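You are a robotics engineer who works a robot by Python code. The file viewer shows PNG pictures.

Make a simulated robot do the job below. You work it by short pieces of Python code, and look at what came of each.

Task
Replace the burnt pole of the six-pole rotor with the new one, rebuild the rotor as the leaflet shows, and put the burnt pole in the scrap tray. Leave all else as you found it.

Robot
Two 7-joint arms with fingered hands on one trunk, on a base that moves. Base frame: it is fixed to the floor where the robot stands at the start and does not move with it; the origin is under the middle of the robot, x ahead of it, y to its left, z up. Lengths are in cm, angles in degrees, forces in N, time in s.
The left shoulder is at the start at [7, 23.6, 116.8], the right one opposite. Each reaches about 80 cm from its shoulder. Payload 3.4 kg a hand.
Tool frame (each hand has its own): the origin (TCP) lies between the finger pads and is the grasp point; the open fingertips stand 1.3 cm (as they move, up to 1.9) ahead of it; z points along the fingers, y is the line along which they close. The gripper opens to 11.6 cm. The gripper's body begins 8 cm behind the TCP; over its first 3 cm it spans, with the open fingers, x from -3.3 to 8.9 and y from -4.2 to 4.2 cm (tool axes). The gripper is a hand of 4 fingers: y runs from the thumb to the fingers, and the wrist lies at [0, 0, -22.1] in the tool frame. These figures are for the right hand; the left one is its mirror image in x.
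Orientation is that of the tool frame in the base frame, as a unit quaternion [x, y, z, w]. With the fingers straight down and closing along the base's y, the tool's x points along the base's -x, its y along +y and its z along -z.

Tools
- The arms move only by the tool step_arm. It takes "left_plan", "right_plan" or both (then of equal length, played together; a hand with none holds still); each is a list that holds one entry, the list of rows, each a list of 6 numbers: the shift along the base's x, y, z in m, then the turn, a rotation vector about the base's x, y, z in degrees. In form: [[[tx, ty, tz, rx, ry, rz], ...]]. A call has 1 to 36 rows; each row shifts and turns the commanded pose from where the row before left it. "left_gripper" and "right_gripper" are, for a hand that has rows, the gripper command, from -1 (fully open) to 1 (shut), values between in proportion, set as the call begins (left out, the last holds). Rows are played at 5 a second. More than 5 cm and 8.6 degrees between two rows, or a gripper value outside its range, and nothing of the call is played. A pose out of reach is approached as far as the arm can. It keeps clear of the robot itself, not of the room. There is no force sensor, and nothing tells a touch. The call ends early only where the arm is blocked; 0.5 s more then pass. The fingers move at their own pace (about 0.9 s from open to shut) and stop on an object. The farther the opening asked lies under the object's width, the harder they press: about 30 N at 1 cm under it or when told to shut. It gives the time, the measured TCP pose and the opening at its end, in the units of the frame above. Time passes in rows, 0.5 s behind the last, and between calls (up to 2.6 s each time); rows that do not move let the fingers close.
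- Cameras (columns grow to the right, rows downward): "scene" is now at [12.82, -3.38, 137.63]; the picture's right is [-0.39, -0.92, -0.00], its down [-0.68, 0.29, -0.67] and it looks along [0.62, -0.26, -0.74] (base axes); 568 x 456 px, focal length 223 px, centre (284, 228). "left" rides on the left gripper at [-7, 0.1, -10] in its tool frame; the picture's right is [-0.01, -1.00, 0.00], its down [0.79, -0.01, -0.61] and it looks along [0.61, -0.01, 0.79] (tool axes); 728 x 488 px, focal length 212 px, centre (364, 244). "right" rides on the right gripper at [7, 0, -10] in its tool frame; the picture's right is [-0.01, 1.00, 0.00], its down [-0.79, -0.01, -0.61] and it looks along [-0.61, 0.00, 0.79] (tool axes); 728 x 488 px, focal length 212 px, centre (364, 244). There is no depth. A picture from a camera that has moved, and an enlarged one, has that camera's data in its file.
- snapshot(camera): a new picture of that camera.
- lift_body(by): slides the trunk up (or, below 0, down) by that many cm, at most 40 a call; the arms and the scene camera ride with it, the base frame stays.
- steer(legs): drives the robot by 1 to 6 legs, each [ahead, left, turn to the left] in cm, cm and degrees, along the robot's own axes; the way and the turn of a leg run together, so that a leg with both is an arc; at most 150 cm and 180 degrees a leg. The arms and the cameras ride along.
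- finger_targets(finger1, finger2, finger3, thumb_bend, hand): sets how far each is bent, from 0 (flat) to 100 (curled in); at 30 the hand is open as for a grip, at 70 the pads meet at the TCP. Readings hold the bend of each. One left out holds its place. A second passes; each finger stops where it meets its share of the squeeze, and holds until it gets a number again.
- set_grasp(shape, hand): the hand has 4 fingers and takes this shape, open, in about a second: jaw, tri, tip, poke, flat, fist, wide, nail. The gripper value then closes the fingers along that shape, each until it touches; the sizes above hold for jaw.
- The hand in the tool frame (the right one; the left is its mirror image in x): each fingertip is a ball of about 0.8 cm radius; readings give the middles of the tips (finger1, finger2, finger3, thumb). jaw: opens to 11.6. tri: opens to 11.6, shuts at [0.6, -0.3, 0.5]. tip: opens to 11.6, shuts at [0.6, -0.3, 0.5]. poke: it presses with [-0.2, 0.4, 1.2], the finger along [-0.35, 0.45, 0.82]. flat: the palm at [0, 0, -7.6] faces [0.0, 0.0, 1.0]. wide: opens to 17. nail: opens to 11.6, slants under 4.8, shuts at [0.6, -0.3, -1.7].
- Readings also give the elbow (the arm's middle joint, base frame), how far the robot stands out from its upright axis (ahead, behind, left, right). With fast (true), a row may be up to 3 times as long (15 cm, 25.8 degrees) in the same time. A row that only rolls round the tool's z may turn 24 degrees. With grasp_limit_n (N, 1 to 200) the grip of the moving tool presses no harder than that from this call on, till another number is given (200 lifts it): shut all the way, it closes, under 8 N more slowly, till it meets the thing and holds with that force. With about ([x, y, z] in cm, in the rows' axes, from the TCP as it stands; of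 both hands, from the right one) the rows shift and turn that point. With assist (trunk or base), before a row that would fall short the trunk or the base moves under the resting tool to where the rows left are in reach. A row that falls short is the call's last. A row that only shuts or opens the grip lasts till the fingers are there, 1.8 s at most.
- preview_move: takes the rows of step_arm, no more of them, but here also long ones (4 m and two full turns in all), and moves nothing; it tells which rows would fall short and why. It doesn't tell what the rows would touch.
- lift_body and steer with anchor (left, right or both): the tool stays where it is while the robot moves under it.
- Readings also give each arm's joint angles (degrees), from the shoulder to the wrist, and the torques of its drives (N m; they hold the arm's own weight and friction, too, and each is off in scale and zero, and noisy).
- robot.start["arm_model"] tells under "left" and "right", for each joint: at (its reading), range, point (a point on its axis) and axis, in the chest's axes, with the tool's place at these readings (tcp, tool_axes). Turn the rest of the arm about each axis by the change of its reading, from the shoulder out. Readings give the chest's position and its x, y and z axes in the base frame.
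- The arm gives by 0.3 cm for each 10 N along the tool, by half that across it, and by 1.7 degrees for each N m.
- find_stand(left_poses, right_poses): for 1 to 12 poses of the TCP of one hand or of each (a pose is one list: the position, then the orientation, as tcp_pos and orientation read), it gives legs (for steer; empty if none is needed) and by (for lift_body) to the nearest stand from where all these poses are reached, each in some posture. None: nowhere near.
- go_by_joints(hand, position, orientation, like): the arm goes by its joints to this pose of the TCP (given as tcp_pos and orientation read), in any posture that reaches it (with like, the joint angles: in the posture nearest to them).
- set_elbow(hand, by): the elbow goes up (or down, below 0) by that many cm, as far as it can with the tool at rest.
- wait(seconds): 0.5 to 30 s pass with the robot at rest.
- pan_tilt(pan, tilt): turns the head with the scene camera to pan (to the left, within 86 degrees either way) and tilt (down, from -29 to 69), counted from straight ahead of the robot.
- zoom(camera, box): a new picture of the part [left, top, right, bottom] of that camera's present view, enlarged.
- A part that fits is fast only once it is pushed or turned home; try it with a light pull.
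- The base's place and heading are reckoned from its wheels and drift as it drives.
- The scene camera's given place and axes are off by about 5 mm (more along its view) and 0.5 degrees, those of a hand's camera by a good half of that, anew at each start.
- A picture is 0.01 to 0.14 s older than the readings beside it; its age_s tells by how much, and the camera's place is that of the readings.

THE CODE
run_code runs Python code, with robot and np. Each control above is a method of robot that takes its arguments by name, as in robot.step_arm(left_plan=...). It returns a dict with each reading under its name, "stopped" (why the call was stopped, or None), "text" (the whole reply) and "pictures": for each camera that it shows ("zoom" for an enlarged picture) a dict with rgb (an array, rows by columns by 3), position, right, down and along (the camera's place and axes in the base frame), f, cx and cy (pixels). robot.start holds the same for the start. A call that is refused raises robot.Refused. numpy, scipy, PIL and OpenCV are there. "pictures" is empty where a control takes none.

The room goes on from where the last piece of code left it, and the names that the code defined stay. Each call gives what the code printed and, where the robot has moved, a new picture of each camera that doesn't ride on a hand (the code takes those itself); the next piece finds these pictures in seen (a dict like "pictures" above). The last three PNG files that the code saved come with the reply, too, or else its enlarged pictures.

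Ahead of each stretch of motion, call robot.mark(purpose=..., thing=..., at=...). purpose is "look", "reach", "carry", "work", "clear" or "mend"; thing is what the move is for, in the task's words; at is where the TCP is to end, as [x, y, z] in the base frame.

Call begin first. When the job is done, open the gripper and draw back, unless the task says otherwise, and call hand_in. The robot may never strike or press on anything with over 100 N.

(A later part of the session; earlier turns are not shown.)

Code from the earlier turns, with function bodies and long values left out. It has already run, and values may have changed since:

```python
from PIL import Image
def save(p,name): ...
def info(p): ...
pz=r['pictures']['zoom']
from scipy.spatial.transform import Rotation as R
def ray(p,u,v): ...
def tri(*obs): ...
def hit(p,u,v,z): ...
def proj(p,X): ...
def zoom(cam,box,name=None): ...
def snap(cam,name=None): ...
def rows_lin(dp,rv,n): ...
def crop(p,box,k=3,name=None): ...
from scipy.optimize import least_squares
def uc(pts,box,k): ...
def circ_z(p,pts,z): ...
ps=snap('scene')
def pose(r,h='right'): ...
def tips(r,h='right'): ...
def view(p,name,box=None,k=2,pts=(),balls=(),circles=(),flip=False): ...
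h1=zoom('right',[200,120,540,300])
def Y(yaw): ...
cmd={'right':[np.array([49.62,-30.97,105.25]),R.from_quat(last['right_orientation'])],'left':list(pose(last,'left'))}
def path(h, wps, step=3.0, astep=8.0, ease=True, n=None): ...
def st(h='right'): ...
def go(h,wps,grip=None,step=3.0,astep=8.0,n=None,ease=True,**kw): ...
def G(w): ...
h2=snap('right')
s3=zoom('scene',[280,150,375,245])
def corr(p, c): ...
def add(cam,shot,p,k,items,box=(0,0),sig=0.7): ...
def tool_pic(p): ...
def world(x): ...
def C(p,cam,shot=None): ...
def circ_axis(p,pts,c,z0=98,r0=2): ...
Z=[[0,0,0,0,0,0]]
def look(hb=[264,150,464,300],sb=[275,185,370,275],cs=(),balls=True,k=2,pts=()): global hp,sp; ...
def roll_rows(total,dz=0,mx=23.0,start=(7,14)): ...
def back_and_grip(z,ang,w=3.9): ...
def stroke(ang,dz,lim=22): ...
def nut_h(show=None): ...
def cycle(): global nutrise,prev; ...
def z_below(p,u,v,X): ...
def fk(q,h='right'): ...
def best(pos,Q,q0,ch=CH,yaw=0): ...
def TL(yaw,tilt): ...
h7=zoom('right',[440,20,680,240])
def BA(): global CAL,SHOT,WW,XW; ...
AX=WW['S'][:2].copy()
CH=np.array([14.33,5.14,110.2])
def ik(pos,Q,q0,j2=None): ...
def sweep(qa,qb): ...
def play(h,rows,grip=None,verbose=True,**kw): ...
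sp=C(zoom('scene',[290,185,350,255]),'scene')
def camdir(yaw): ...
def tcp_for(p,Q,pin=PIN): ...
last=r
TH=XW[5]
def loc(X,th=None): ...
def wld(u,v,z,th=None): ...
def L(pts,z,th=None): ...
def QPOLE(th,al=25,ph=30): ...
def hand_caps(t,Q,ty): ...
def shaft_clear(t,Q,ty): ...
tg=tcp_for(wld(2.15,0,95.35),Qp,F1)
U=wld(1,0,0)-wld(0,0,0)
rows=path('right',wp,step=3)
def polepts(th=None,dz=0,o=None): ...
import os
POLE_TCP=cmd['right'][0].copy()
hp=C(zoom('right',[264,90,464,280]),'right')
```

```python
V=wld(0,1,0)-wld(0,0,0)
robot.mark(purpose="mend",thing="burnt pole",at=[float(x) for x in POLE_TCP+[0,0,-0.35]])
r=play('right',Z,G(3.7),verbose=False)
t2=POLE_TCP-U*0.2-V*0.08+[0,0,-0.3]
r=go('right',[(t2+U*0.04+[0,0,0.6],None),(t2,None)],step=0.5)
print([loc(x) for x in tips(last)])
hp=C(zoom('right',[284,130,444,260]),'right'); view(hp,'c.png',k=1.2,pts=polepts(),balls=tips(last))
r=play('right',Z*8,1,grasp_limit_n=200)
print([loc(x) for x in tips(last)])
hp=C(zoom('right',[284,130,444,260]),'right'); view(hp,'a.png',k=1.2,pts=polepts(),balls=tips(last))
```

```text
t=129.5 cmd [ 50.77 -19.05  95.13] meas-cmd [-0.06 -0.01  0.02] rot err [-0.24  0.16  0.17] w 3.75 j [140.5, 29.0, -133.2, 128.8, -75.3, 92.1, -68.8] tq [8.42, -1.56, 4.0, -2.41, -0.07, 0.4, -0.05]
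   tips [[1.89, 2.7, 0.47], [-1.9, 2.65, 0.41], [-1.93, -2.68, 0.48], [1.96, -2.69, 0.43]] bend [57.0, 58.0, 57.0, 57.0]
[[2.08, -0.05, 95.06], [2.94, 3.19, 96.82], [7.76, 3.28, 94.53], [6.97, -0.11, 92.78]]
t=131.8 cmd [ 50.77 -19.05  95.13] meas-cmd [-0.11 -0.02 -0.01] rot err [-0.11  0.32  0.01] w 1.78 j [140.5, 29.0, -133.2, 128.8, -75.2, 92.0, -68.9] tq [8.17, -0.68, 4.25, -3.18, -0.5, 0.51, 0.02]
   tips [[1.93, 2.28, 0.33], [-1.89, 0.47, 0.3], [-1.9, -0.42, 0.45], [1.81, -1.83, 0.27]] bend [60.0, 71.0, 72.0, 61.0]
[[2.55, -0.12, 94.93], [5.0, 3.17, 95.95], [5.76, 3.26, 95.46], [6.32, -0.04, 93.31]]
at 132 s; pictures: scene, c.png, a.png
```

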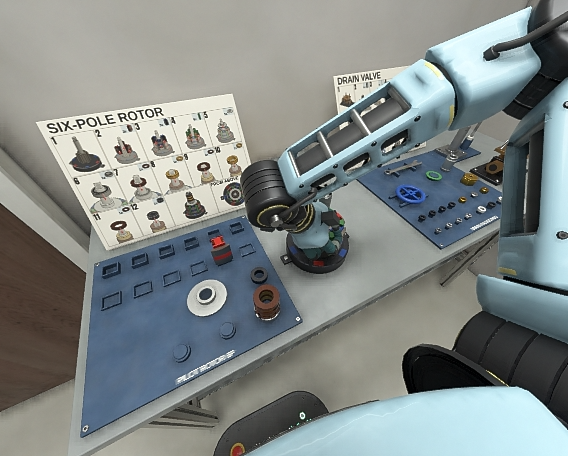

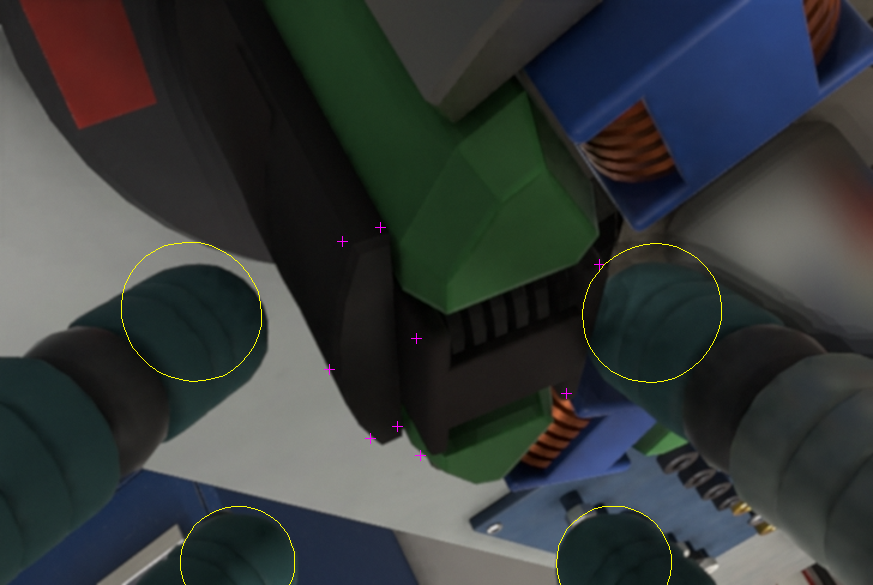

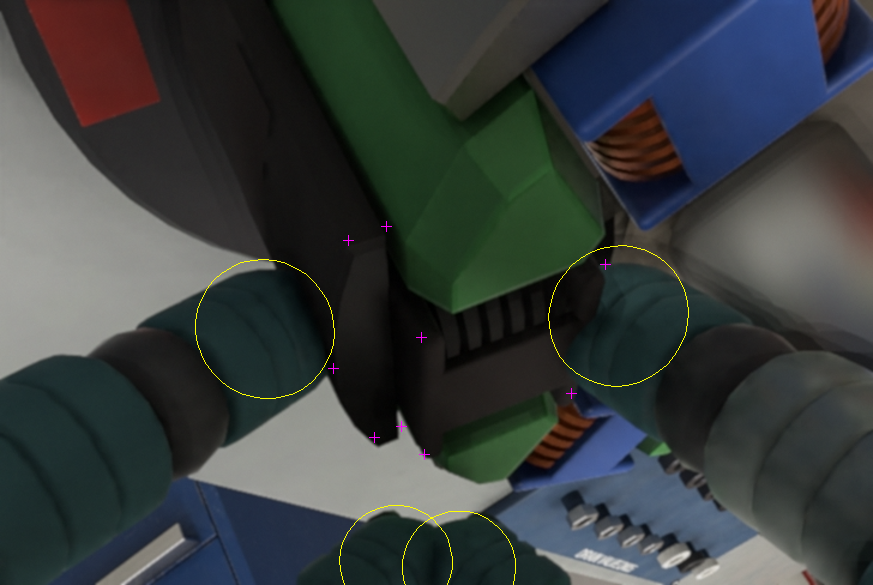

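```python
hp_grip=hp; POLE_TCP=cmd['right'][0].copy()
robot.mark(purpose="carry",thing="burnt pole",at=[86,-21,94])
r=go('right',[(POLE_TCP+[0,0,0.4],None)],step=0.2)
print([loc(x) for x in tips(last)])
hp=C(zoom('right',[284,130,444,260]),'right'); view(hp,'a.png',k=1.2,pts=polepts(dz=0.4))
```

```text
t=132.8 cmd [ 50.77 -19.05  95.53] meas-cmd [-0.04 -0.1  -0.16] rot err [-0.14  0.49  0.17] w 1.77 j [140.8, 29.2, -133.0, 128.8, -74.9, 92.4, -69.3] tq [9.94, -0.59, 5.01, -3.18, -0.69, 1.03, 0.05]
   tips [[1.93, 2.28, 0.33], [-1.89, 0.47, 0.3], [-1.9, -0.42, 0.45], [1.92, -1.7, 0.26]] bend [60.0, 71.0, 72.0, 61.0]
[[2.45, -0.09, 95.17], [4.89, 3.21, 96.2], [5.65, 3.3, 95.72], [6.1, -0.09, 93.58]]
at 133 s; pictures: scene, a.png
```

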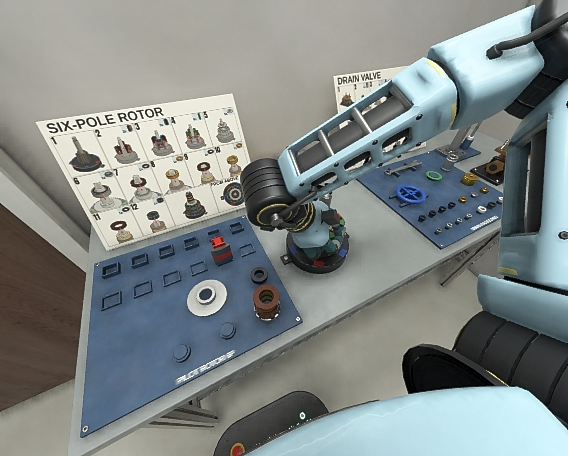

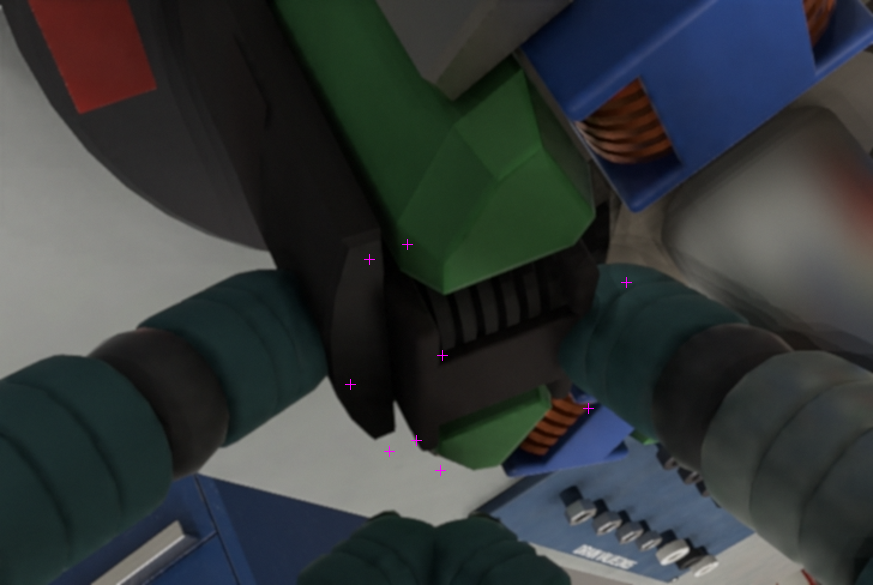

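```python
r=go('right',[(POLE_TCP+[0,0,1.4]+U*0.03,None)],step=0.3)
print([loc(x) for x in tips(last)])
hp=C(zoom('right',[284,130,444,260]),'right'); view(hp,'a.png',k=1.2,pts=polepts(dz=1.2))
```

```text
t=134.0 cmd [ 50.74 -19.04  96.53] meas-cmd [ 0.04 -0.06  0.02] rot err [-0.04  0.54  0.15] w 1.77 j [142.1, 30.0, -132.1, 128.5, -73.8, 93.7, -70.5] tq [9.98, -0.71, 4.89, -3.3, -0.75, 1.06, 0.07]
   tips [[1.93, 2.28, 0.33], [-1.89, 0.47, 0.3], [-1.9, -0.42, 0.45], [1.92, -1.7, 0.26]] bend [60.0, 71.0, 72.0, 61.0]
[[2.43, -0.15, 96.35], [4.87, 3.14, 97.38], [5.63, 3.23, 96.89], [6.08, -0.16, 94.76]]
at 134 s; pictures: scene, a.png
```

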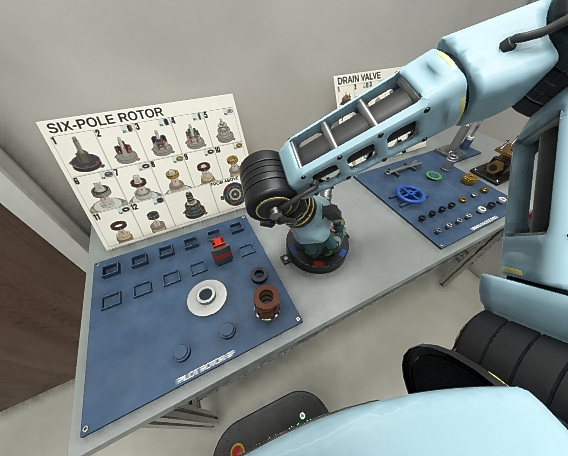

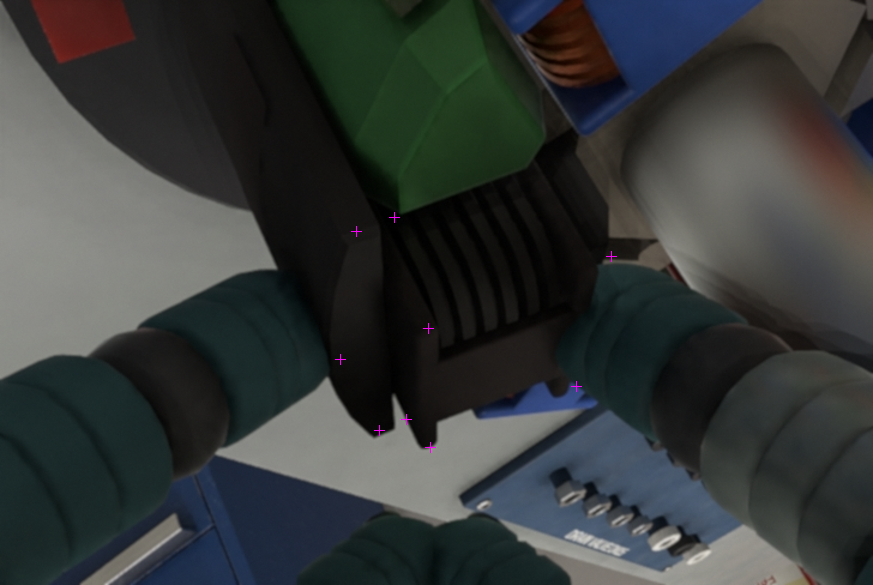

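```python
import cv2
def gray(p): return cv2.cvtColor(np.asarray(p['rgb']).astype(np.uint8),cv2.COLOR_RGB2GRAY)
def slip(p0,p1,box):
    a=gray(p0)[box[1]:box[3],box[0]:box[2]];m=cv2.matchTemplate(gray(p1),a,cv2.TM_CCOEFF_NORMED);_,mx,_,l=cv2.minMaxLoc(m);return l[0]-box[0],l[1]-box[1],round(mx,2)
ref=hp
r=go('right',[(POLE_TCP+[0,0,4.5]+U*0.05,None)],step=0.7)
hp=C(zoom('right',[284,130,444,260]),'right'); s_=slip(ref,hp,(290,230,400,380)); print(s_)
if abs(s_[0])+abs(s_[1])<8:
    r=go('right',[(POLE_TCP+[0,0,8.2]+U*0.05,None)],step=0.7)
    hp=C(zoom('right',[284,130,444,260]),'right'); print(slip(ref,hp,(290,230,400,380)))
look(hb=[204,20,464,280],sb=[280,190,365,275],k=1.6,balls=False)
```

```text
t=135.6 cmd [ 50.72 -19.03  99.63] meas-cmd [-0.18 -0.13 -0.09] rot err [-0.04  0.54  0.15] w 1.78 j [145.4, 31.7, -129.7, 127.3, -70.8, 97.5, -74.0] tq [9.53, -0.88, 4.72, -4.17, -0.91, 1.02, 0.03]
   tips [[1.89, 2.17, 0.45], [-1.89, 0.47, 0.3], [-1.9, -0.42, 0.45], [1.75, -1.71, 0.23]] bend [60.0, 71.0, 72.0, 61.0]
(-1, -3, 0.9)
t=137.3 cmd [ 50.72 -19.03 103.33] meas-cmd [-0.   -0.05 -0.07] rot err [-0.16  0.42 -0.03] w 1.78 j [149.4, 32.7, -127.6, 124.9, -67.5, 101.6, -78.0] tq [8.83, -1.1, 4.85, -3.9, -0.49, 0.86, -0.02]
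   tips [[1.89, 2.17, 0.45], [-1.89, 0.47, 0.3], [-1.9, -0.42, 0.45], [1.75, -1.71, 0.23]] bend [61.0, 71.0, 72.0, 61.0]
(-5, -10, 0.92)
at 137 s; pictures: scene, a.png, b.png
```

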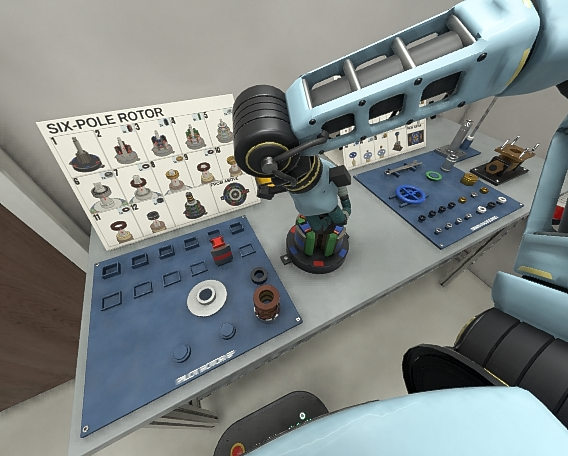

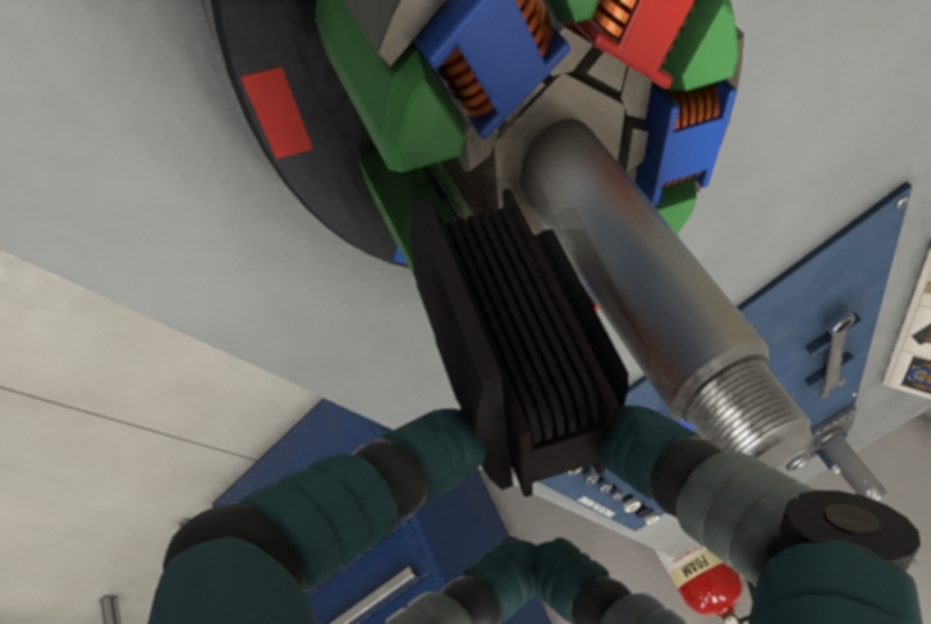

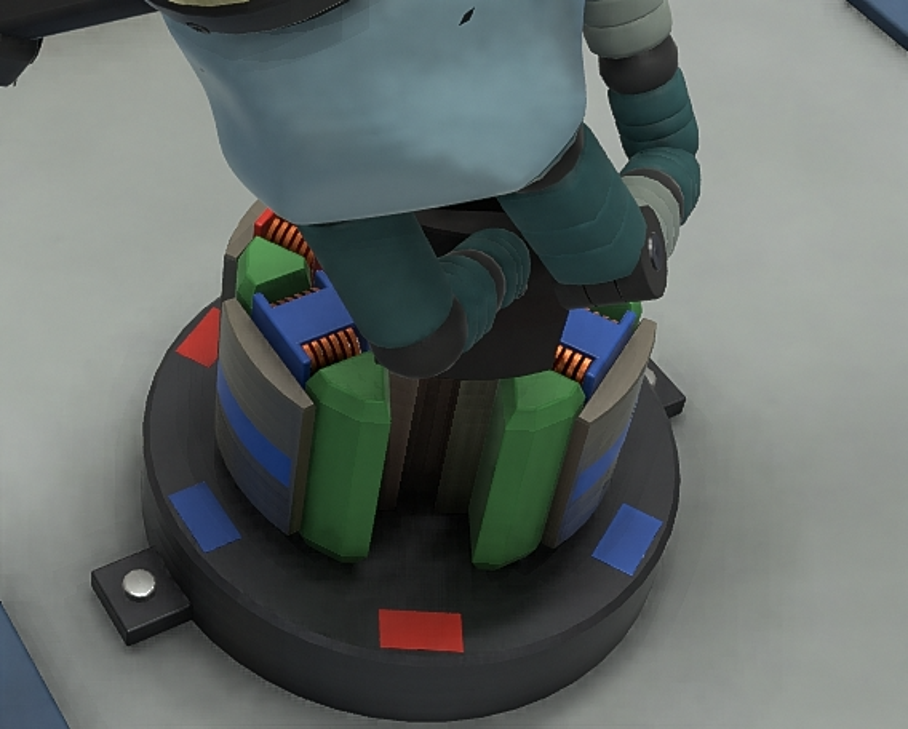

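```python
sc=C(snap('scene'),'scene'); h2c=C(h2,'right','h3')
s_old=C(ps,'scene','s0')
print('leaf bottom right',hit(s_old,235.5,196,85.2), 'top right',tri((s_old,208,106),(sc,233,95)))
print('tray rim',[hit(s_old,*uv,87.7) for uv in [(231,167),(260,160),(271,174),(240,183)]])
print('tray rim tri',tri((C(pz,'scene','s0'),133,124),(C(s3,'scene','s3'),0,0))[0] if 0 else '')
pzc=C(pz,'scene','s0');s3c=C(s3,'scene','s3');h1c=C(h1,'right','h1')
print(tri((pzc,222,28),(s3c,160/2,259/2)), tri((pzc,266,85),(h1c,678/1.8,845/1.8)),tri((pzc,133,124),(h1c,903/1.8,838/1.8)))
print([hit(pzc,*uv,87.6) for uv in [(87,62),(222,28),(267,85),(130,125)]],[hit(pzc,*uv,85.2) for uv in [(135,151),(265,110)]])
zt=C(zoom('scene',[215,85,310,215]),'scene'); view(zt,'a.png',k=1.3)
```

```text
leaf bottom right [ 78.43 -12.45  85.2 ] top right (array([ 88.74, -11.04, 112.57]), array([0.25, 0.25]))
tray rim [array([ 93.91, -15.05,  87.7 ]), array([ 94.47, -27.65,  87.7 ]), array([ 83.09, -28.28,  87.7 ]), array([ 82.05, -15.51,  87.7 ])]
tray rim tri 
(array([ 95.15, -28.48,  86.31]), array([0.09, 0.09])) (array([ 83.13, -28.43,  87.54]), array([0.06, 0.06])) (array([ 81.3 , -16.23,  88.29]), array([0.07, 0.07]))
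[array([ 92.49, -15.16,  87.6 ]), array([ 93.21, -27.95,  87.6 ]), array([ 83.13, -28.51,  87.6 ]), array([ 82.11, -16.12,  87.6 ])] [array([ 81.77, -16.12,  85.2 ]), array([ 83.01, -28.19,  85.2 ])]
at 137 s; pictures: a.png
```

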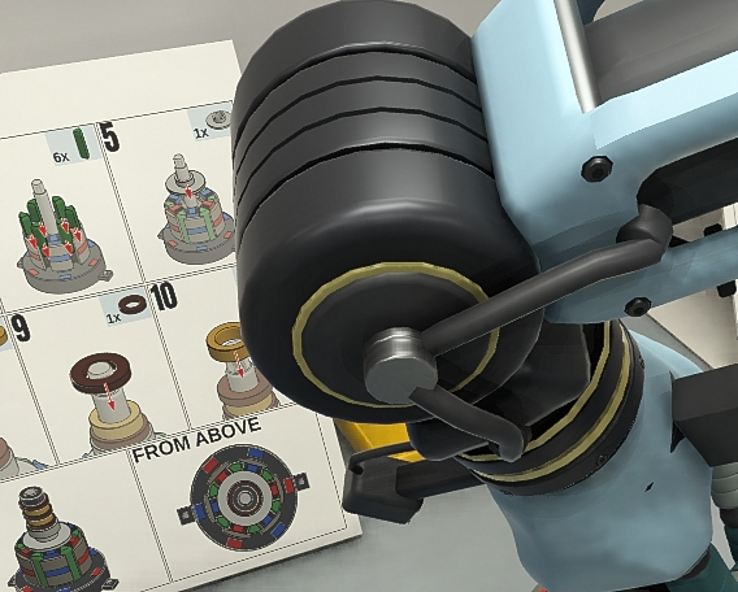

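```python
PC=np.array([1.85,0.25,0.35])
def wpP(x,y,z,dy): Q=QPOLE(TH+dy); return (tcp_for([x,y,z],Q,PC),Q)
p0=cmd['right'][0]+cmd['right'][1].apply(PC); print(p0)
wp=[wpP(52.6,-14.5,102.9,3),wpP(57,-10.5,102.7,15),wpP(65,-11.5,102,36),wpP(77,-18.5,99.5,60),wpP(86.5,-22.4,96.0,68),wpP(87,-22.5,93.3,68)]
rows=path('right',wp,step=3)
t,Q=cmd['right'][0].copy(),cmd['right'][1]
for w in rows:
    t=t+np.array(w[:3])*100;Q=R.from_rotvec(np.radians(w[3:]))*Q;print(min(shaft_clear(t,Q,[2.2,.5,.5,1.7]).values()),np.round(t+Q.apply([7,0,-10])).astype(int).tolist(),end=' | ')
robot.mark(purpose="carry",thing="burnt pole",at=[float(x) for x in wp[-1][0]])
r=play('right',rows)
look(hb=[164,0,524,300],sb=[225,130,320,210],k=1.5,balls=False,cs=[(87,-22.5,85.5,1.5)])
```

```text
[ 52.03027708 -18.09179333 102.31814716]
1.75 [54, -6, 108] | 3.19 [54, -4, 109] | 3.83 [54, -2, 109] | 4.29 [55, -1, 108] | 4.5 [57, -1, 108] | 4.89 [58, -1, 108] | 4.97 [60, -2, 108] | 5.58 [62, -3, 107] | 6.74 [64, -5, 107] | 8.08 [66, -8, 106] | 9.63 [67, -10, 106] | 11.5 [69, -12, 105] | 14.17 [72, -14, 105] | 16.93 [74, -15, 104] | 19.15 [76, -16, 103] | 20.57 [78, -17, 102] | 21.2 [78, -17, 101] | 21.47 [78, -17, 99] | Traceback (most recent call last):
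  File "code67", line 11, in <module>
    r=play('right',rows)
  File "code35", line 5, in play
    if 'every row is in reach' not in pv: raise RuntimeError(pv)
                                          ^^^^^^^^^^^^^^^^^^^^^^
RuntimeError: right hand would fall short: row 15, 16, 17 (row 15: joint 7 at its end (1 is at the shoulder); short by 0.3 cm and 0.0 degrees; another posture of the arm reaches the last pose; with assist the robot looks for a place from which the rows are in reach)
right fingertips at the last pose, as now bent (base frame): [[88.3, -21.3, 94.1], [88.7, -25.3, 95.2], [88.1, -25.9, 94.7], [85.6, -23.8, 92.5]]
at 137 s; pictures: scene
```

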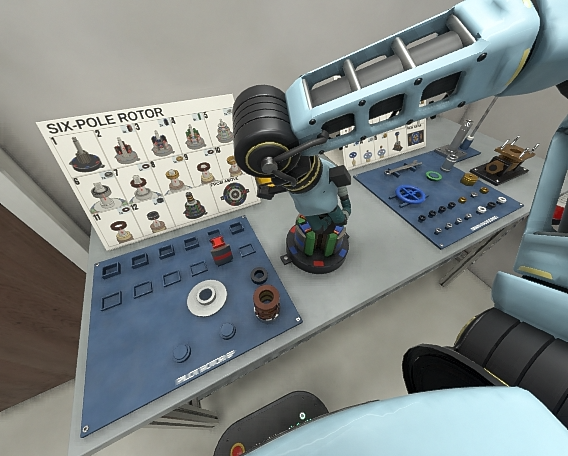

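```python
wp=[wpP(52.6,-14.5,102.9,3),wpP(57,-10.5,102.7,14),wpP(65,-11.8,102,33),wpP(77,-19.2,99.5,52),wpP(86.5,-22.9,96.0,57),wpP(87,-23,93.3,57)]
rows=path('right',wp,step=3)
print(robot.preview_move(right_plan=[rows+[[0,0,-0.015,0,0,0]]])['text'])
robot.mark(purpose="carry",thing="burnt pole",at=[float(x) for x in wp[-1][0]])
r=play('right',rows)
look(hb=[164,0,524,300],sb=[225,130,320,210],k=1.5,balls=False,cs=[(87,-23,85.5,1.5)])
```

```text
every row is in reach
right fingertips at the last pose, as now bent (base frame): [[88.5, -22.1, 92.6], [88.1, -26.1, 93.7], [87.5, -26.6, 93.2], [85.4, -24.0, 91.0]]
t=141.5 cmd [ 87.08 -24.61  94.31] meas-cmd [-0.12 -0.05  0.02] rot err [ 0.06  0.15 -0.14] w 1.78 j [108.6, 27.3, -124.1, 59.0, -96.0, 54.9, -165.7] tq [16.44, -0.98, 5.5, -3.18, -0.68, -0.59, 0.06]
   tips [[1.91, 2.06, 0.41], [-1.89, 0.47, 0.3], [-1.9, -0.42, 0.45], [1.75, -1.71, 0.23]] bend [61.0, 71.0, 72.0, 61.0]
at 142 s; pictures: scene, a.png, b.png
```

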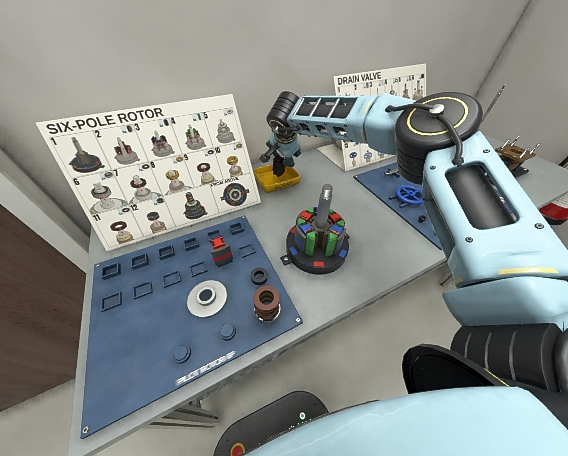

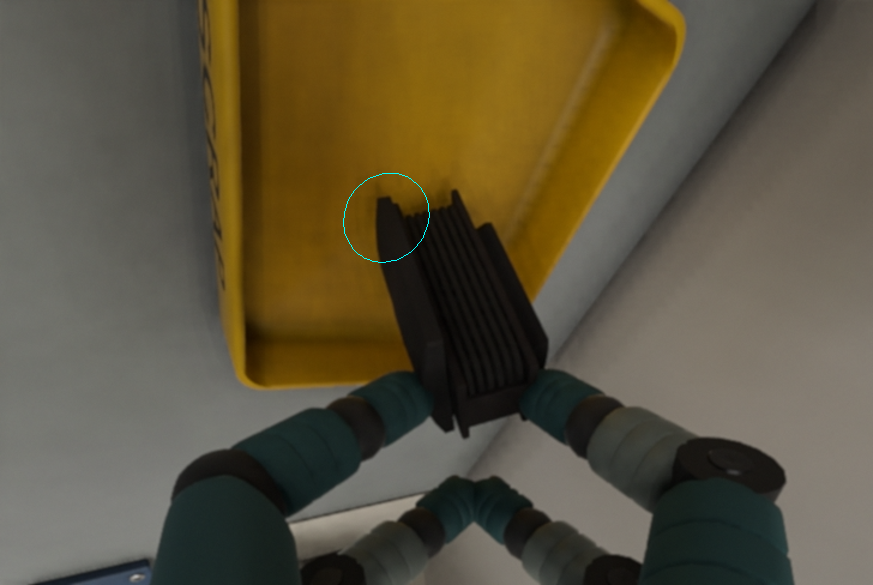

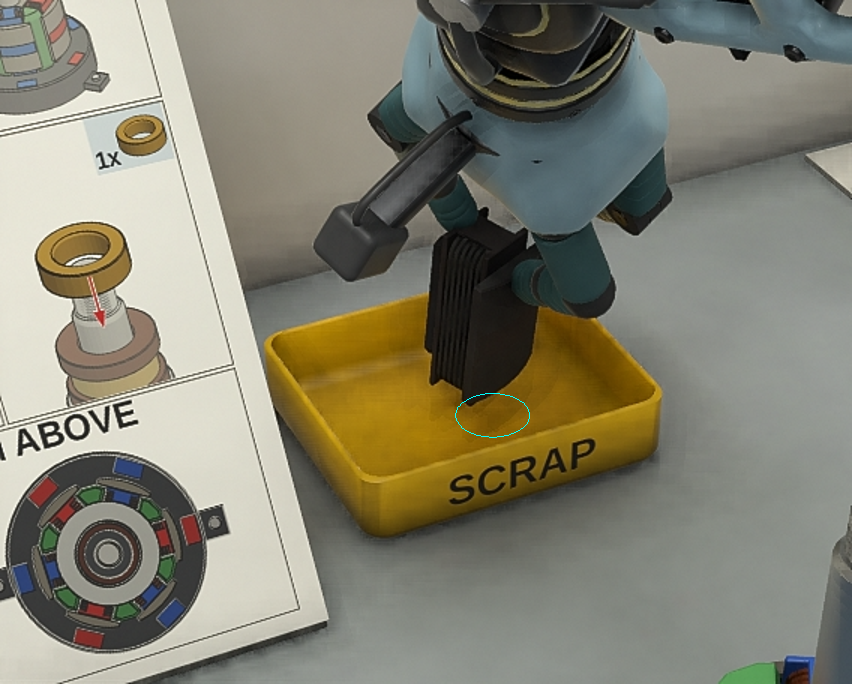

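```python
a=tri((hp,455/1.2,191/1.2),(sp,432/1.5,385/1.5)); b=tri((hp,527/1.2,420/1.2),(sp,447/1.5,234/1.5)); print(a,b,b[0]-a[0])
a2=tri((hp,379/1.2,200/1.2),(sp,466/1.5,396/1.5)); b2=tri((hp,427/1.2,345/1.2),(sp,477/1.5,290/1.5)); print(a2,b2,b2[0]-a2[0])
print('tray corners',tri((hp,243/1.2,383/1.2),(sp,660/1.5,393/1.5)),tri((hp,683/1.2,25/1.2),(sp,268/1.5,343/1.5)))
```

```text
(array([ 88.05, -20.87,  86.86]), array([0.06, 0.06])) (array([ 84.16, -20.04,  96.03]), array([0.23, 0.23])) [-3.89  0.83  9.17]
(array([ 85.14, -21.15,  88.12]), array([0.04, 0.04])) (array([ 84.38, -21.33,  93.16]), array([0.04, 0.04])) [-0.76 -0.18  5.04]
tray corners (array([ 82.33, -28.05,  88.13]), array([0.07, 0.07])) (array([ 91.76, -15.25,  87.92]), array([0.02, 0.02]))
at 142 s; pictures: none, as the robot has not moved
```

```python
PMOD={'sTf':(5.42,-2.08,6.15),'sBf':(5.42,-2.08,0.85),'sTfR':(5.42,2.08,6.15),'sTbR':(5.02,2.08,6.15),'sTb':(5.02,-2.08,6.15),'iT':(2.95,-1.35,7.0),'iB':(2.95,-1.35,0),'oT':(5.05,-1.35,7.0),'oTR':(5.05,1.35,7.0),'iTR':(2.95,1.35,7.0),'oB':(5.05,-1.35,0),'sBfR':(5.42,2.08,0.85),'sBb':(5.02,-2.08,0.85)}
def pole_X(x,m): # x: bottom centre, yaw(th), lean outward, lean sideways
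    Rm=R.from_euler('z',x[3],degrees=True)*R.from_euler('y',x[4],degrees=True)*R.from_euler('x',x[5],degrees=True)
    return np.array(x[:3])+Rm.apply(np.array(m)-[4.0,0,0])
def fit_pole(obs,x0):
    s=least_squares(lambda x:np.concatenate([(proj(p,pole_X(x,PMOD[n]))-np.array(uv)/k)/sg for p,k,sg,L_ in obs for n,uv in L_]),x0)
    print(np.round(s.x,2),'res',np.round(s.fun,1)); return s.x
def draw_pole(p,x,name,k=1.5,box=None):
    view(p,name,k=k,box=box,pts=[pole_X(x,m) for m in PMOD.values()])
xp=fit_pole([(hp,1.2,1.5,[('sTf',(427,345)),('sBf',(379,200)),('iB',(455,191)),('sTbR',(453,429)),('oTR',(465,438)),('iTR',(527,420))]),(sp,1.5,2,[('sTf',(477,290)),('sBf',(466,396)),('iB',(432,385)),('iTR',(484,208)),('oTR',(524,229))])],[87,-23,87,210,0,0])
draw_pole(hp,xp,'a.png',k=2.2,box=(270,130,500,390))
```

```text
[ 87.87 -22.58  86.71 210.37   7.07   1.01] res [ 1.5 -1.8 -0.4 -0.5  0.6 -1.1  2.1  0.2 -1.2  1.6  1.2  0.7  2.1  0.9
  2.2  3.   0.5 -0.1  1.5 -1.   2.9 -0.1]
at 142 s; pictures: a.png
```

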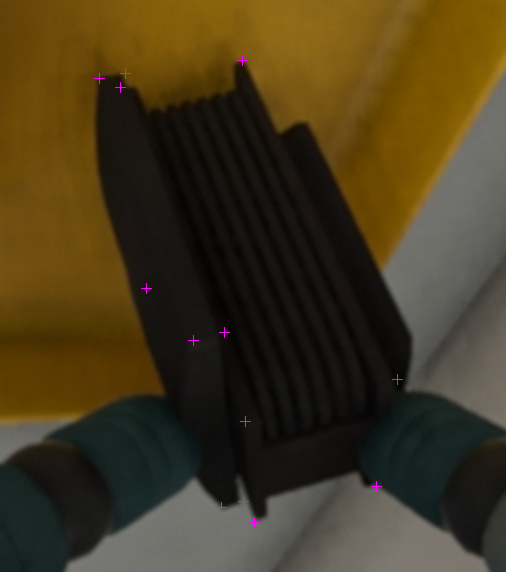

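```python
th_=xp[3]; vv=np.array([-np.sin(np.radians(th_)),np.cos(np.radians(th_)),0])
Qn=R.from_rotvec(-vv*np.radians(7))*cmd['right'][1]
pc=cmd['right'][0]+cmd['right'][1].apply(PC)
r=go('right',[(tcp_for(pc+[0,0,-0.7],Qn,PC),Qn),(tcp_for(pc+[0,0,-1.3],Qn,PC),Qn)],step=0.45,astep=3)
look(hb=[164,0,524,300],sb=[225,130,320,210],k=1.2,balls=False)
```

```text
t=143.3 cmd [ 87.19 -24.54  93.09] meas-cmd [-0.01 -0.05  0.32] rot err [ 1.08 -1.96 -0.08] w 1.78 j [107.2, 22.5, -126.3, 52.0, -90.8, 57.5, -171.2] tq [17.26, -0.95, 5.12, -3.77, -0.61, -0.47, 0.0]
   tips [[1.91, 2.06, 0.41], [-1.89, 0.47, 0.3], [-1.9, -0.42, 0.45], [1.75, -1.71, 0.23]] bend [61.0, 71.0, 72.0, 61.0]
at 143 s; pictures: scene, a.png, b.png
```

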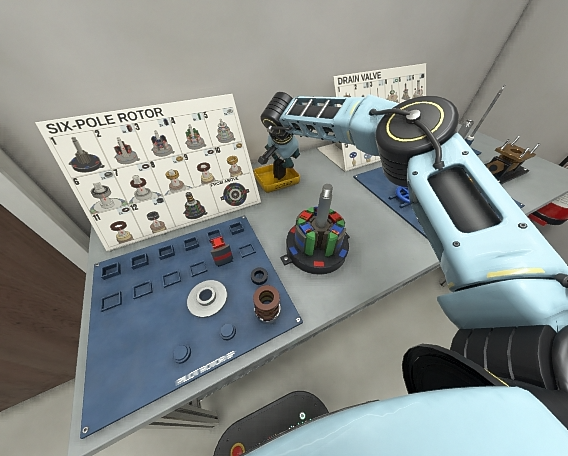

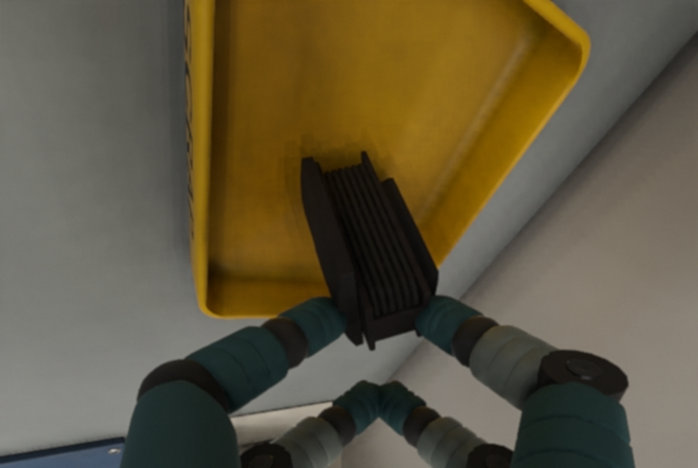

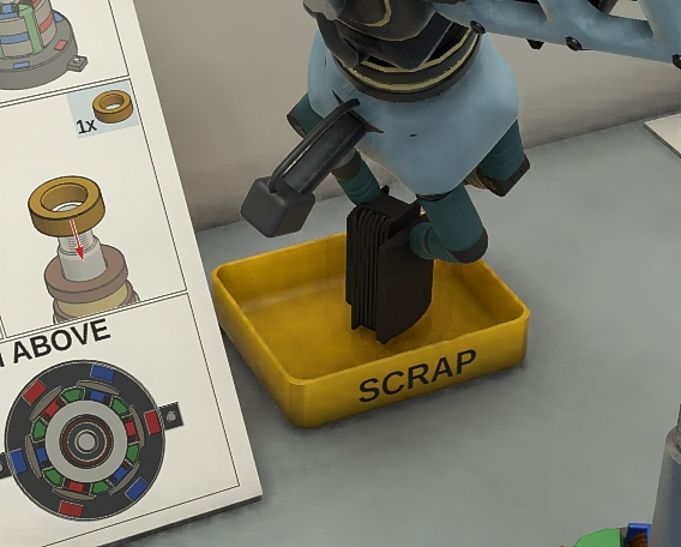

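```python
print(last['text'][-600:])
r=play('right',[[0,0,-0.001,0,0,0],[0]*6])
look(hb=[164,0,524,300],sb=[245,145,305,200],k=1.2,balls=False)
```

```text
gertips: [[1.91, 2.06, 0.41], [-1.89, 0.47, 0.3], [-1.9, -0.42, 0.45], [1.75, -1.71, 0.23]]
right_joint angles: [107.2, 22.5, -126.3, 52.0, -90.8, 57.5, -171.2]
right_joint torques: [17.26, -0.95, 5.12, -3.77, -0.61, -0.47, 0.0]
right_elbow: [46.36, -27.0, 116.1]
right joints allow a turn about the tool's z of: [340.0, 0.0]
trunk travel left (down, up): [-60.8, 33.2]
robot x, y, heading: [13.73, 5.02, -0.2]
stands out: [76.3, 26.3, 57.5, 39.3]
chest position: [14.48, 5.23, 110.07]
chest axes: [[1.0, -0.0015, -0.0033], [0.0015, 1.0, -0.0005], [0.0033, 0.0005, 1.0]]
head pan, tilt: [-23.0, 47.6]
t=143.9 cmd [ 87.19 -24.54  92.99] meas-cmd [-0.07  0.02  0.23] rot err [ 1.08 -1.96 -0.08] w 1.78 j [107.2, 22.5, -126.3, 52.1, -90.9, 57.4, -171.0] tq [17.04, -0.7, 5.08, -3.57, -0.67, -0.51, 0.04]
   tips [[1.91, 2.06, 0.41], [-1.89, 0.47, 0.3], [-1.9, -0.42, 0.45], [1.75, -1.71, 0.23]] bend [61.0, 71.0, 72.0, 61.0]
at 144 s; pictures: scene, a.png, b.png
```

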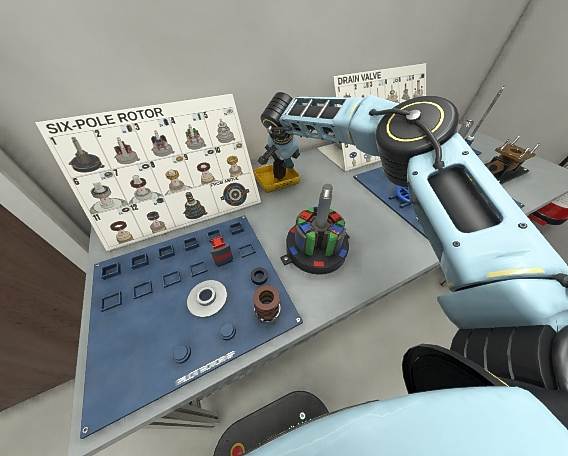

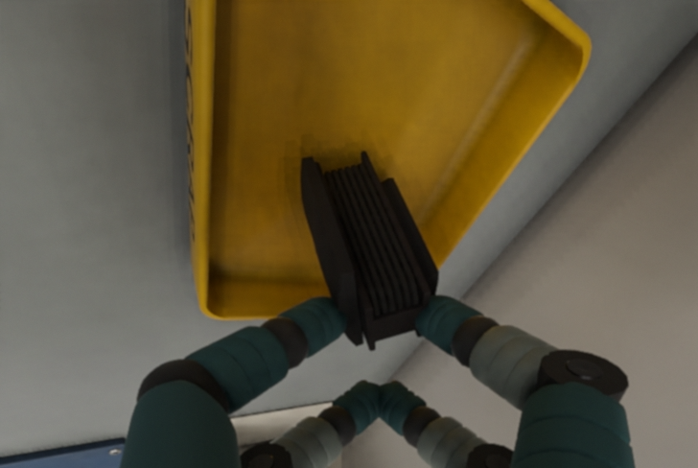

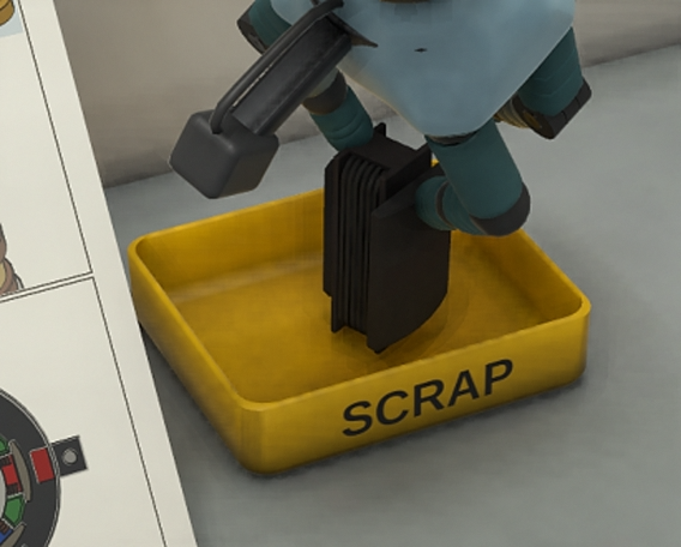

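```python
pc=cmd['right'][0]+cmd['right'][1].apply(PC)
Qn=R.from_euler('z',-4,degrees=True)*cmd['right'][1]
r=go('right',[(tcp_for(pc+[0,0,-0.3],Qn,PC),Qn)],n=2)
look(hb=[164,0,524,300],sb=[245,145,305,200],k=1.2,balls=False)
```

```text
t=144.9 cmd [ 87.08 -24.55  92.69] meas-cmd [-0.13 -0.13  0.4 ] rot err [ 0.77 -1.86 -0.22] w 1.75 j [106.5, 20.6, -126.8, 50.0, -91.0, 59.6, -167.6] tq [14.82, -0.88, 4.29, -2.45, -0.19, -0.24, -0.03]
   tips [[1.91, 2.06, 0.41], [-1.89, 0.47, 0.3], [-1.9, -0.42, 0.45], [1.75, -1.71, 0.23]] bend [62.0, 71.0, 72.0, 61.0]
at 145 s; pictures: scene, a.png, b.png
```

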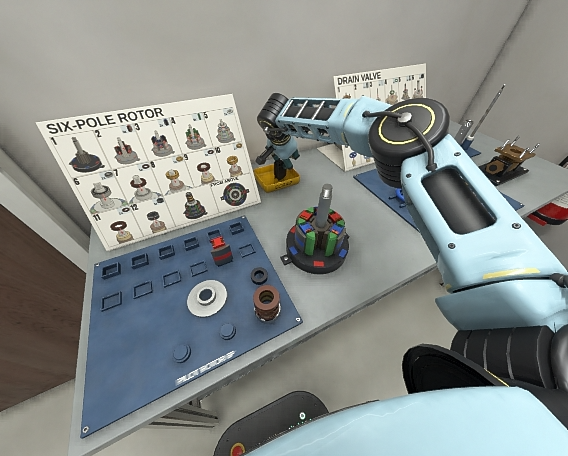

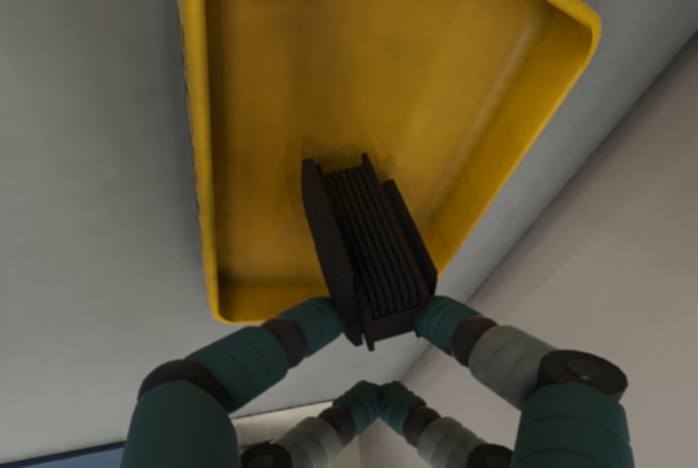

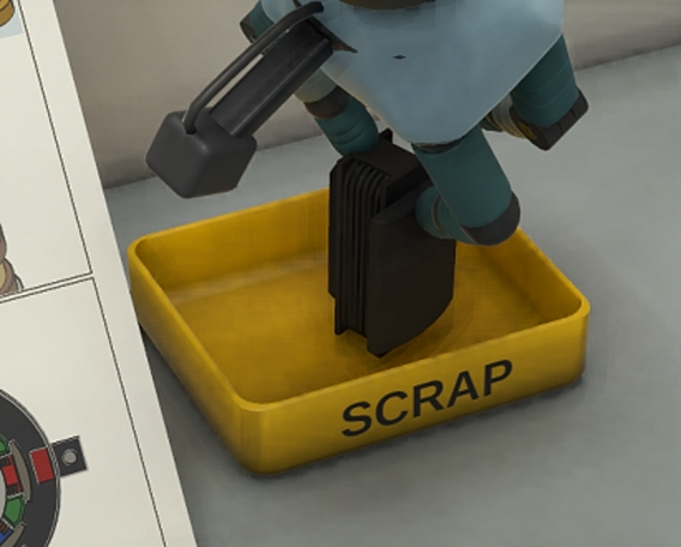

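```python
robot.mark(purpose="clear",thing="burnt pole",at=[86,-24.6,98])
r=play('right',Z,G(5.4),verbose=False)
cmd['right']=list(pose(r))
r=go('right',[(cmd['right'][0]+[-0.3,0,4.5],R.from_euler('z',-5,degrees=True)*cmd['right'][1])],step=1.6)
sp=C(zoom('scene',[245,145,305,200]),'scene'); view(sp,'a.png',k=1.1)
sE=C(zoom('scene',[290,200,345,260]),'scene'); view(sE,'b.png',k=2)
sN=C(zoom('scene',[195,225,245,270]),'scene'); view(sN,'c.png',k=1.6)
```

```text
t=147.7 cmd [ 86.66 -24.66  97.54] meas-cmd [0.17 0.08 0.03] rot err [-0.01  0.15  0.06] w 5.34 j [109.2, 17.8, -125.2, 45.2, -89.0, 66.6, -167.7] tq [14.85, -1.32, 3.8, -3.26, -0.4, -0.26, -0.02]
   tips [[1.95, 3.46, 0.36], [-1.91, 3.59, 0.53], [-1.88, -3.61, 0.52], [1.8, -3.55, 0.54]] bend [51.0, 52.0, 52.0, 52.0]
at 148 s; pictures: scene, a.png, b.png, c.png
```

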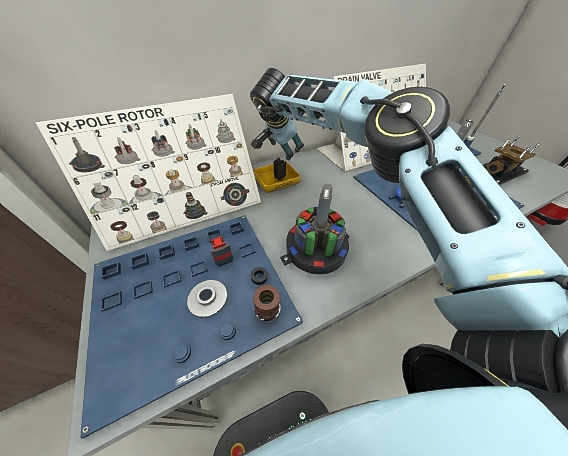

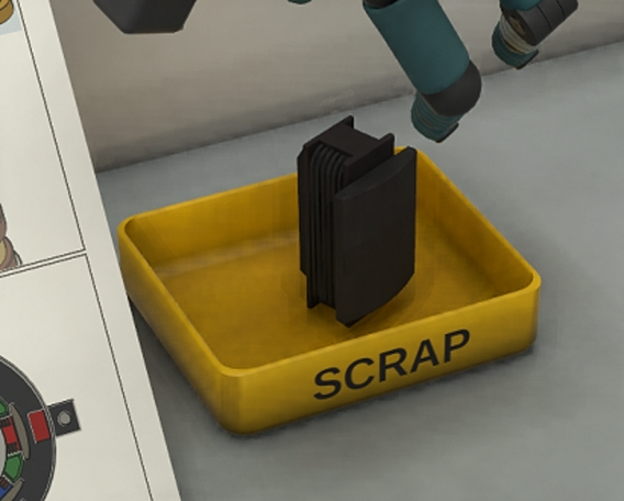

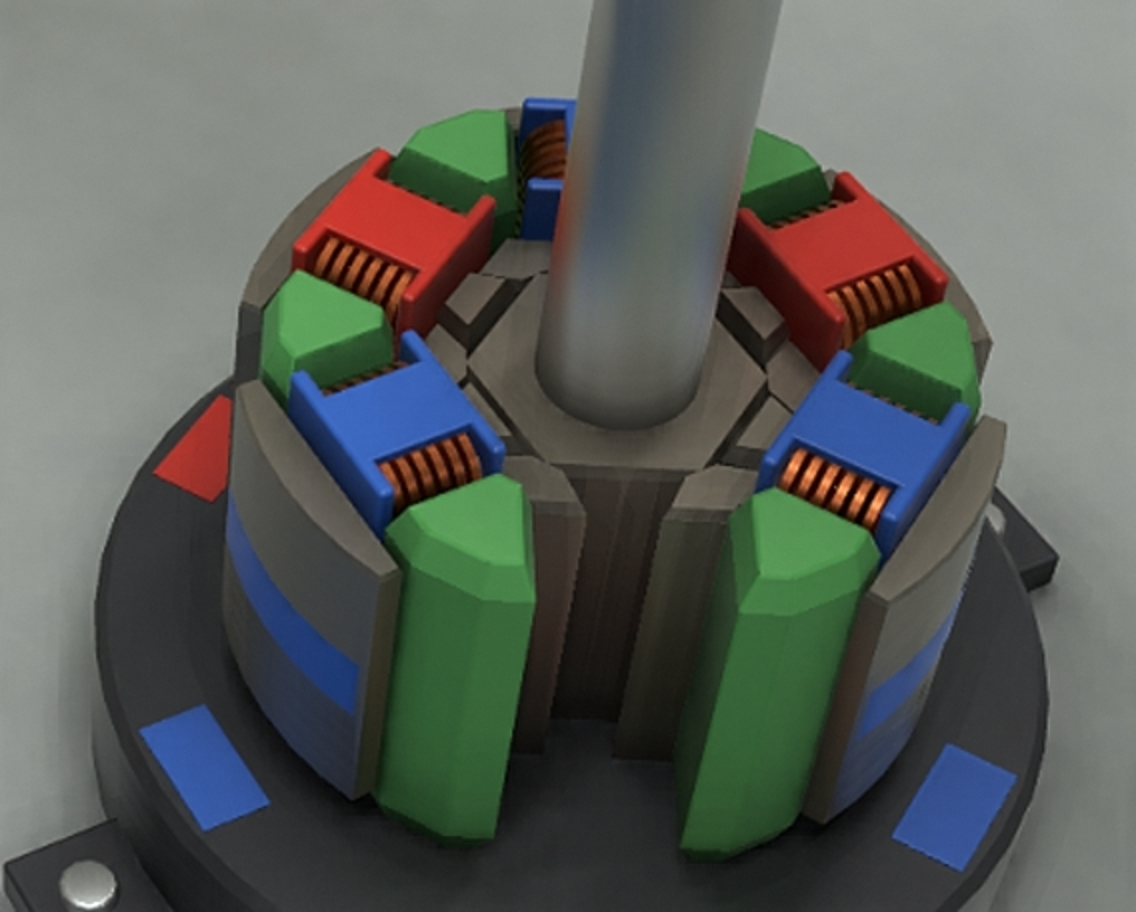

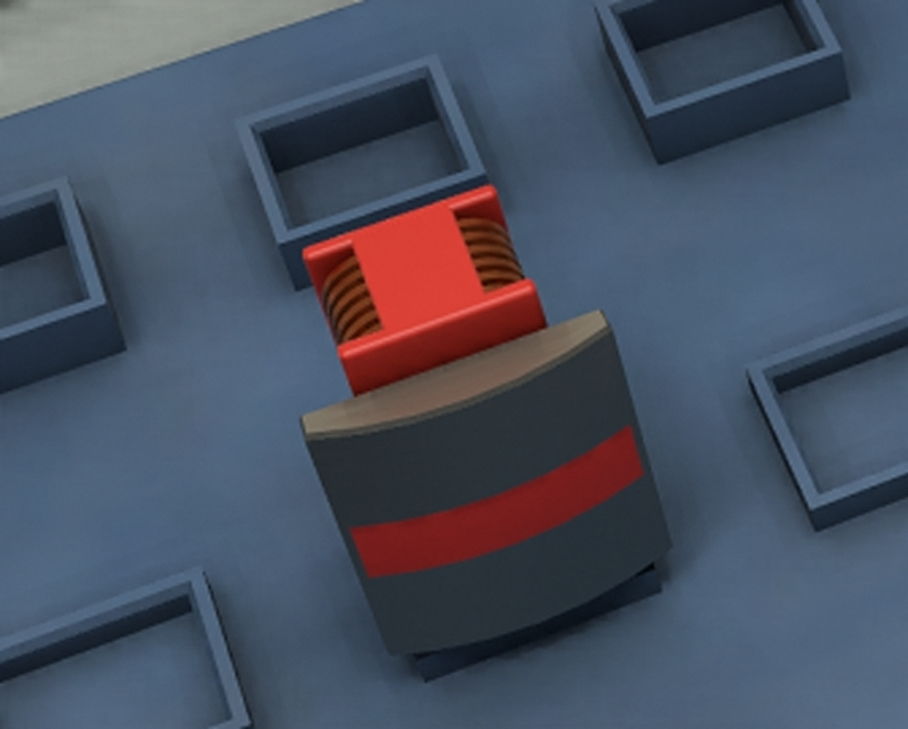

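```python
h7c=C(h7,'right','h6')
xn=fit_pole([(sN,1.6,2,[('iT',(303,250)),('iTR',(494,186)),('oT',(340,351)),('oTR',(534,285)),('sTb',(301,417)),('sTf',(307,438)),('sTbR',(601,310)),('sTfR',(610,327)),('sBf',(390,655)),('sBfR',(671,548))]),
 (h7c,1.6,1.5,[('sTf',(527,452)),('sTb',(540,462)),('oT',(542,533)),('iT',(624,584)),('iTR',(480,716)),('oTR',(400,676)),('sTfR',(322,678)),('sBf',(354,391)),('sBfR',(218,568))])],[61,2.7,85.8,183,0,0])
print('slot',[loc(hit(sE,u/2,v/2,88.0)) for u,v in [(545,753),(614,757),(552,719),(616,722)]],[loc(hit(sE,u/2,v/2,93.85)) for u,v in [(584,517),(663,519),(560,468),(690,474)]])
print('wedge sides',[loc(hit(sE,u/2,v/2,94.55)) for u,v in [(534,601),(738,612),(531,513),(730,522)]])
def QN(th,lean=17): return TL(th,-lean)
Qn=QN(xn[3]); print(Qn.apply([1,0,0]),Qn.apply([0,0,1]))
PN=np.array([1.9,0,0.42])
gp=pole_X([*xn[:4],0,0],(4.1,0,6.05)); tgN=tcp_for(gp,Qn,PN); print(gp,tgN)
for n,p_,Q_ in (('pick',tgN,Qn),('over',tcp_for(wld(4.1,0,102),QN(TH),PN),QN(TH)),('in',tcp_for(wld(4.1,0,96),QN(TH),PN),QN(TH))): print(n,best(p_,Q_,np.array([120,30,-120,110,-80,80,0.]),CH))
```

```text
[ 61.11   2.69  85.57 183.25  -0.78   0.  ] res [-1.  -0.8 -0.3 -1.5 -0.5  1.5  0.5  0.3 -0.8 -1.5 -0.4 -1.4 -0.8 -1.4
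 -0.9 -0.4  0.8  0.1 -0.3  0.5 -0.8  1.2  1.1  1.9 -2.  -2.3  1.2 -0.
 -0.1  0.4 -2.5 -1.3  0.1 -1.2 -1.3 -0.6 -0.2 -0.5]
slot [[2.8, -0.51, 88.0], [2.8, 0.58, 88.0], [2.12, -0.38, 88.0], [2.11, 0.65, 88.0]] [[2.91, -0.62, 93.85], [2.87, 0.53, 93.85], [1.98, -0.93, 93.85], [1.96, 0.98, 93.85]]
wedge sides [[5.14, -1.5, 94.55], [5.14, 1.34, 94.55], [3.5, -1.48, 94.55], [3.48, 1.35, 94.55]]
[0.95476566 0.05423402 0.2923717 ] [ 0.29190115  0.016581   -0.95630476]
[61.00567059  2.68287858 91.61611592] [59.06901736  2.57286992 91.46225768]
pick (34.0, 0.0, [117, 22, -113, 110, -87, 68, -7])
over (8.0, 0.0, [145, 63, -118, 136, -75, 91, 3])
in (3.0, 0.0, [132, 66, -117, 141, -87, 88, 8])
at 148 s; pictures: none, as the robot has not moved
```

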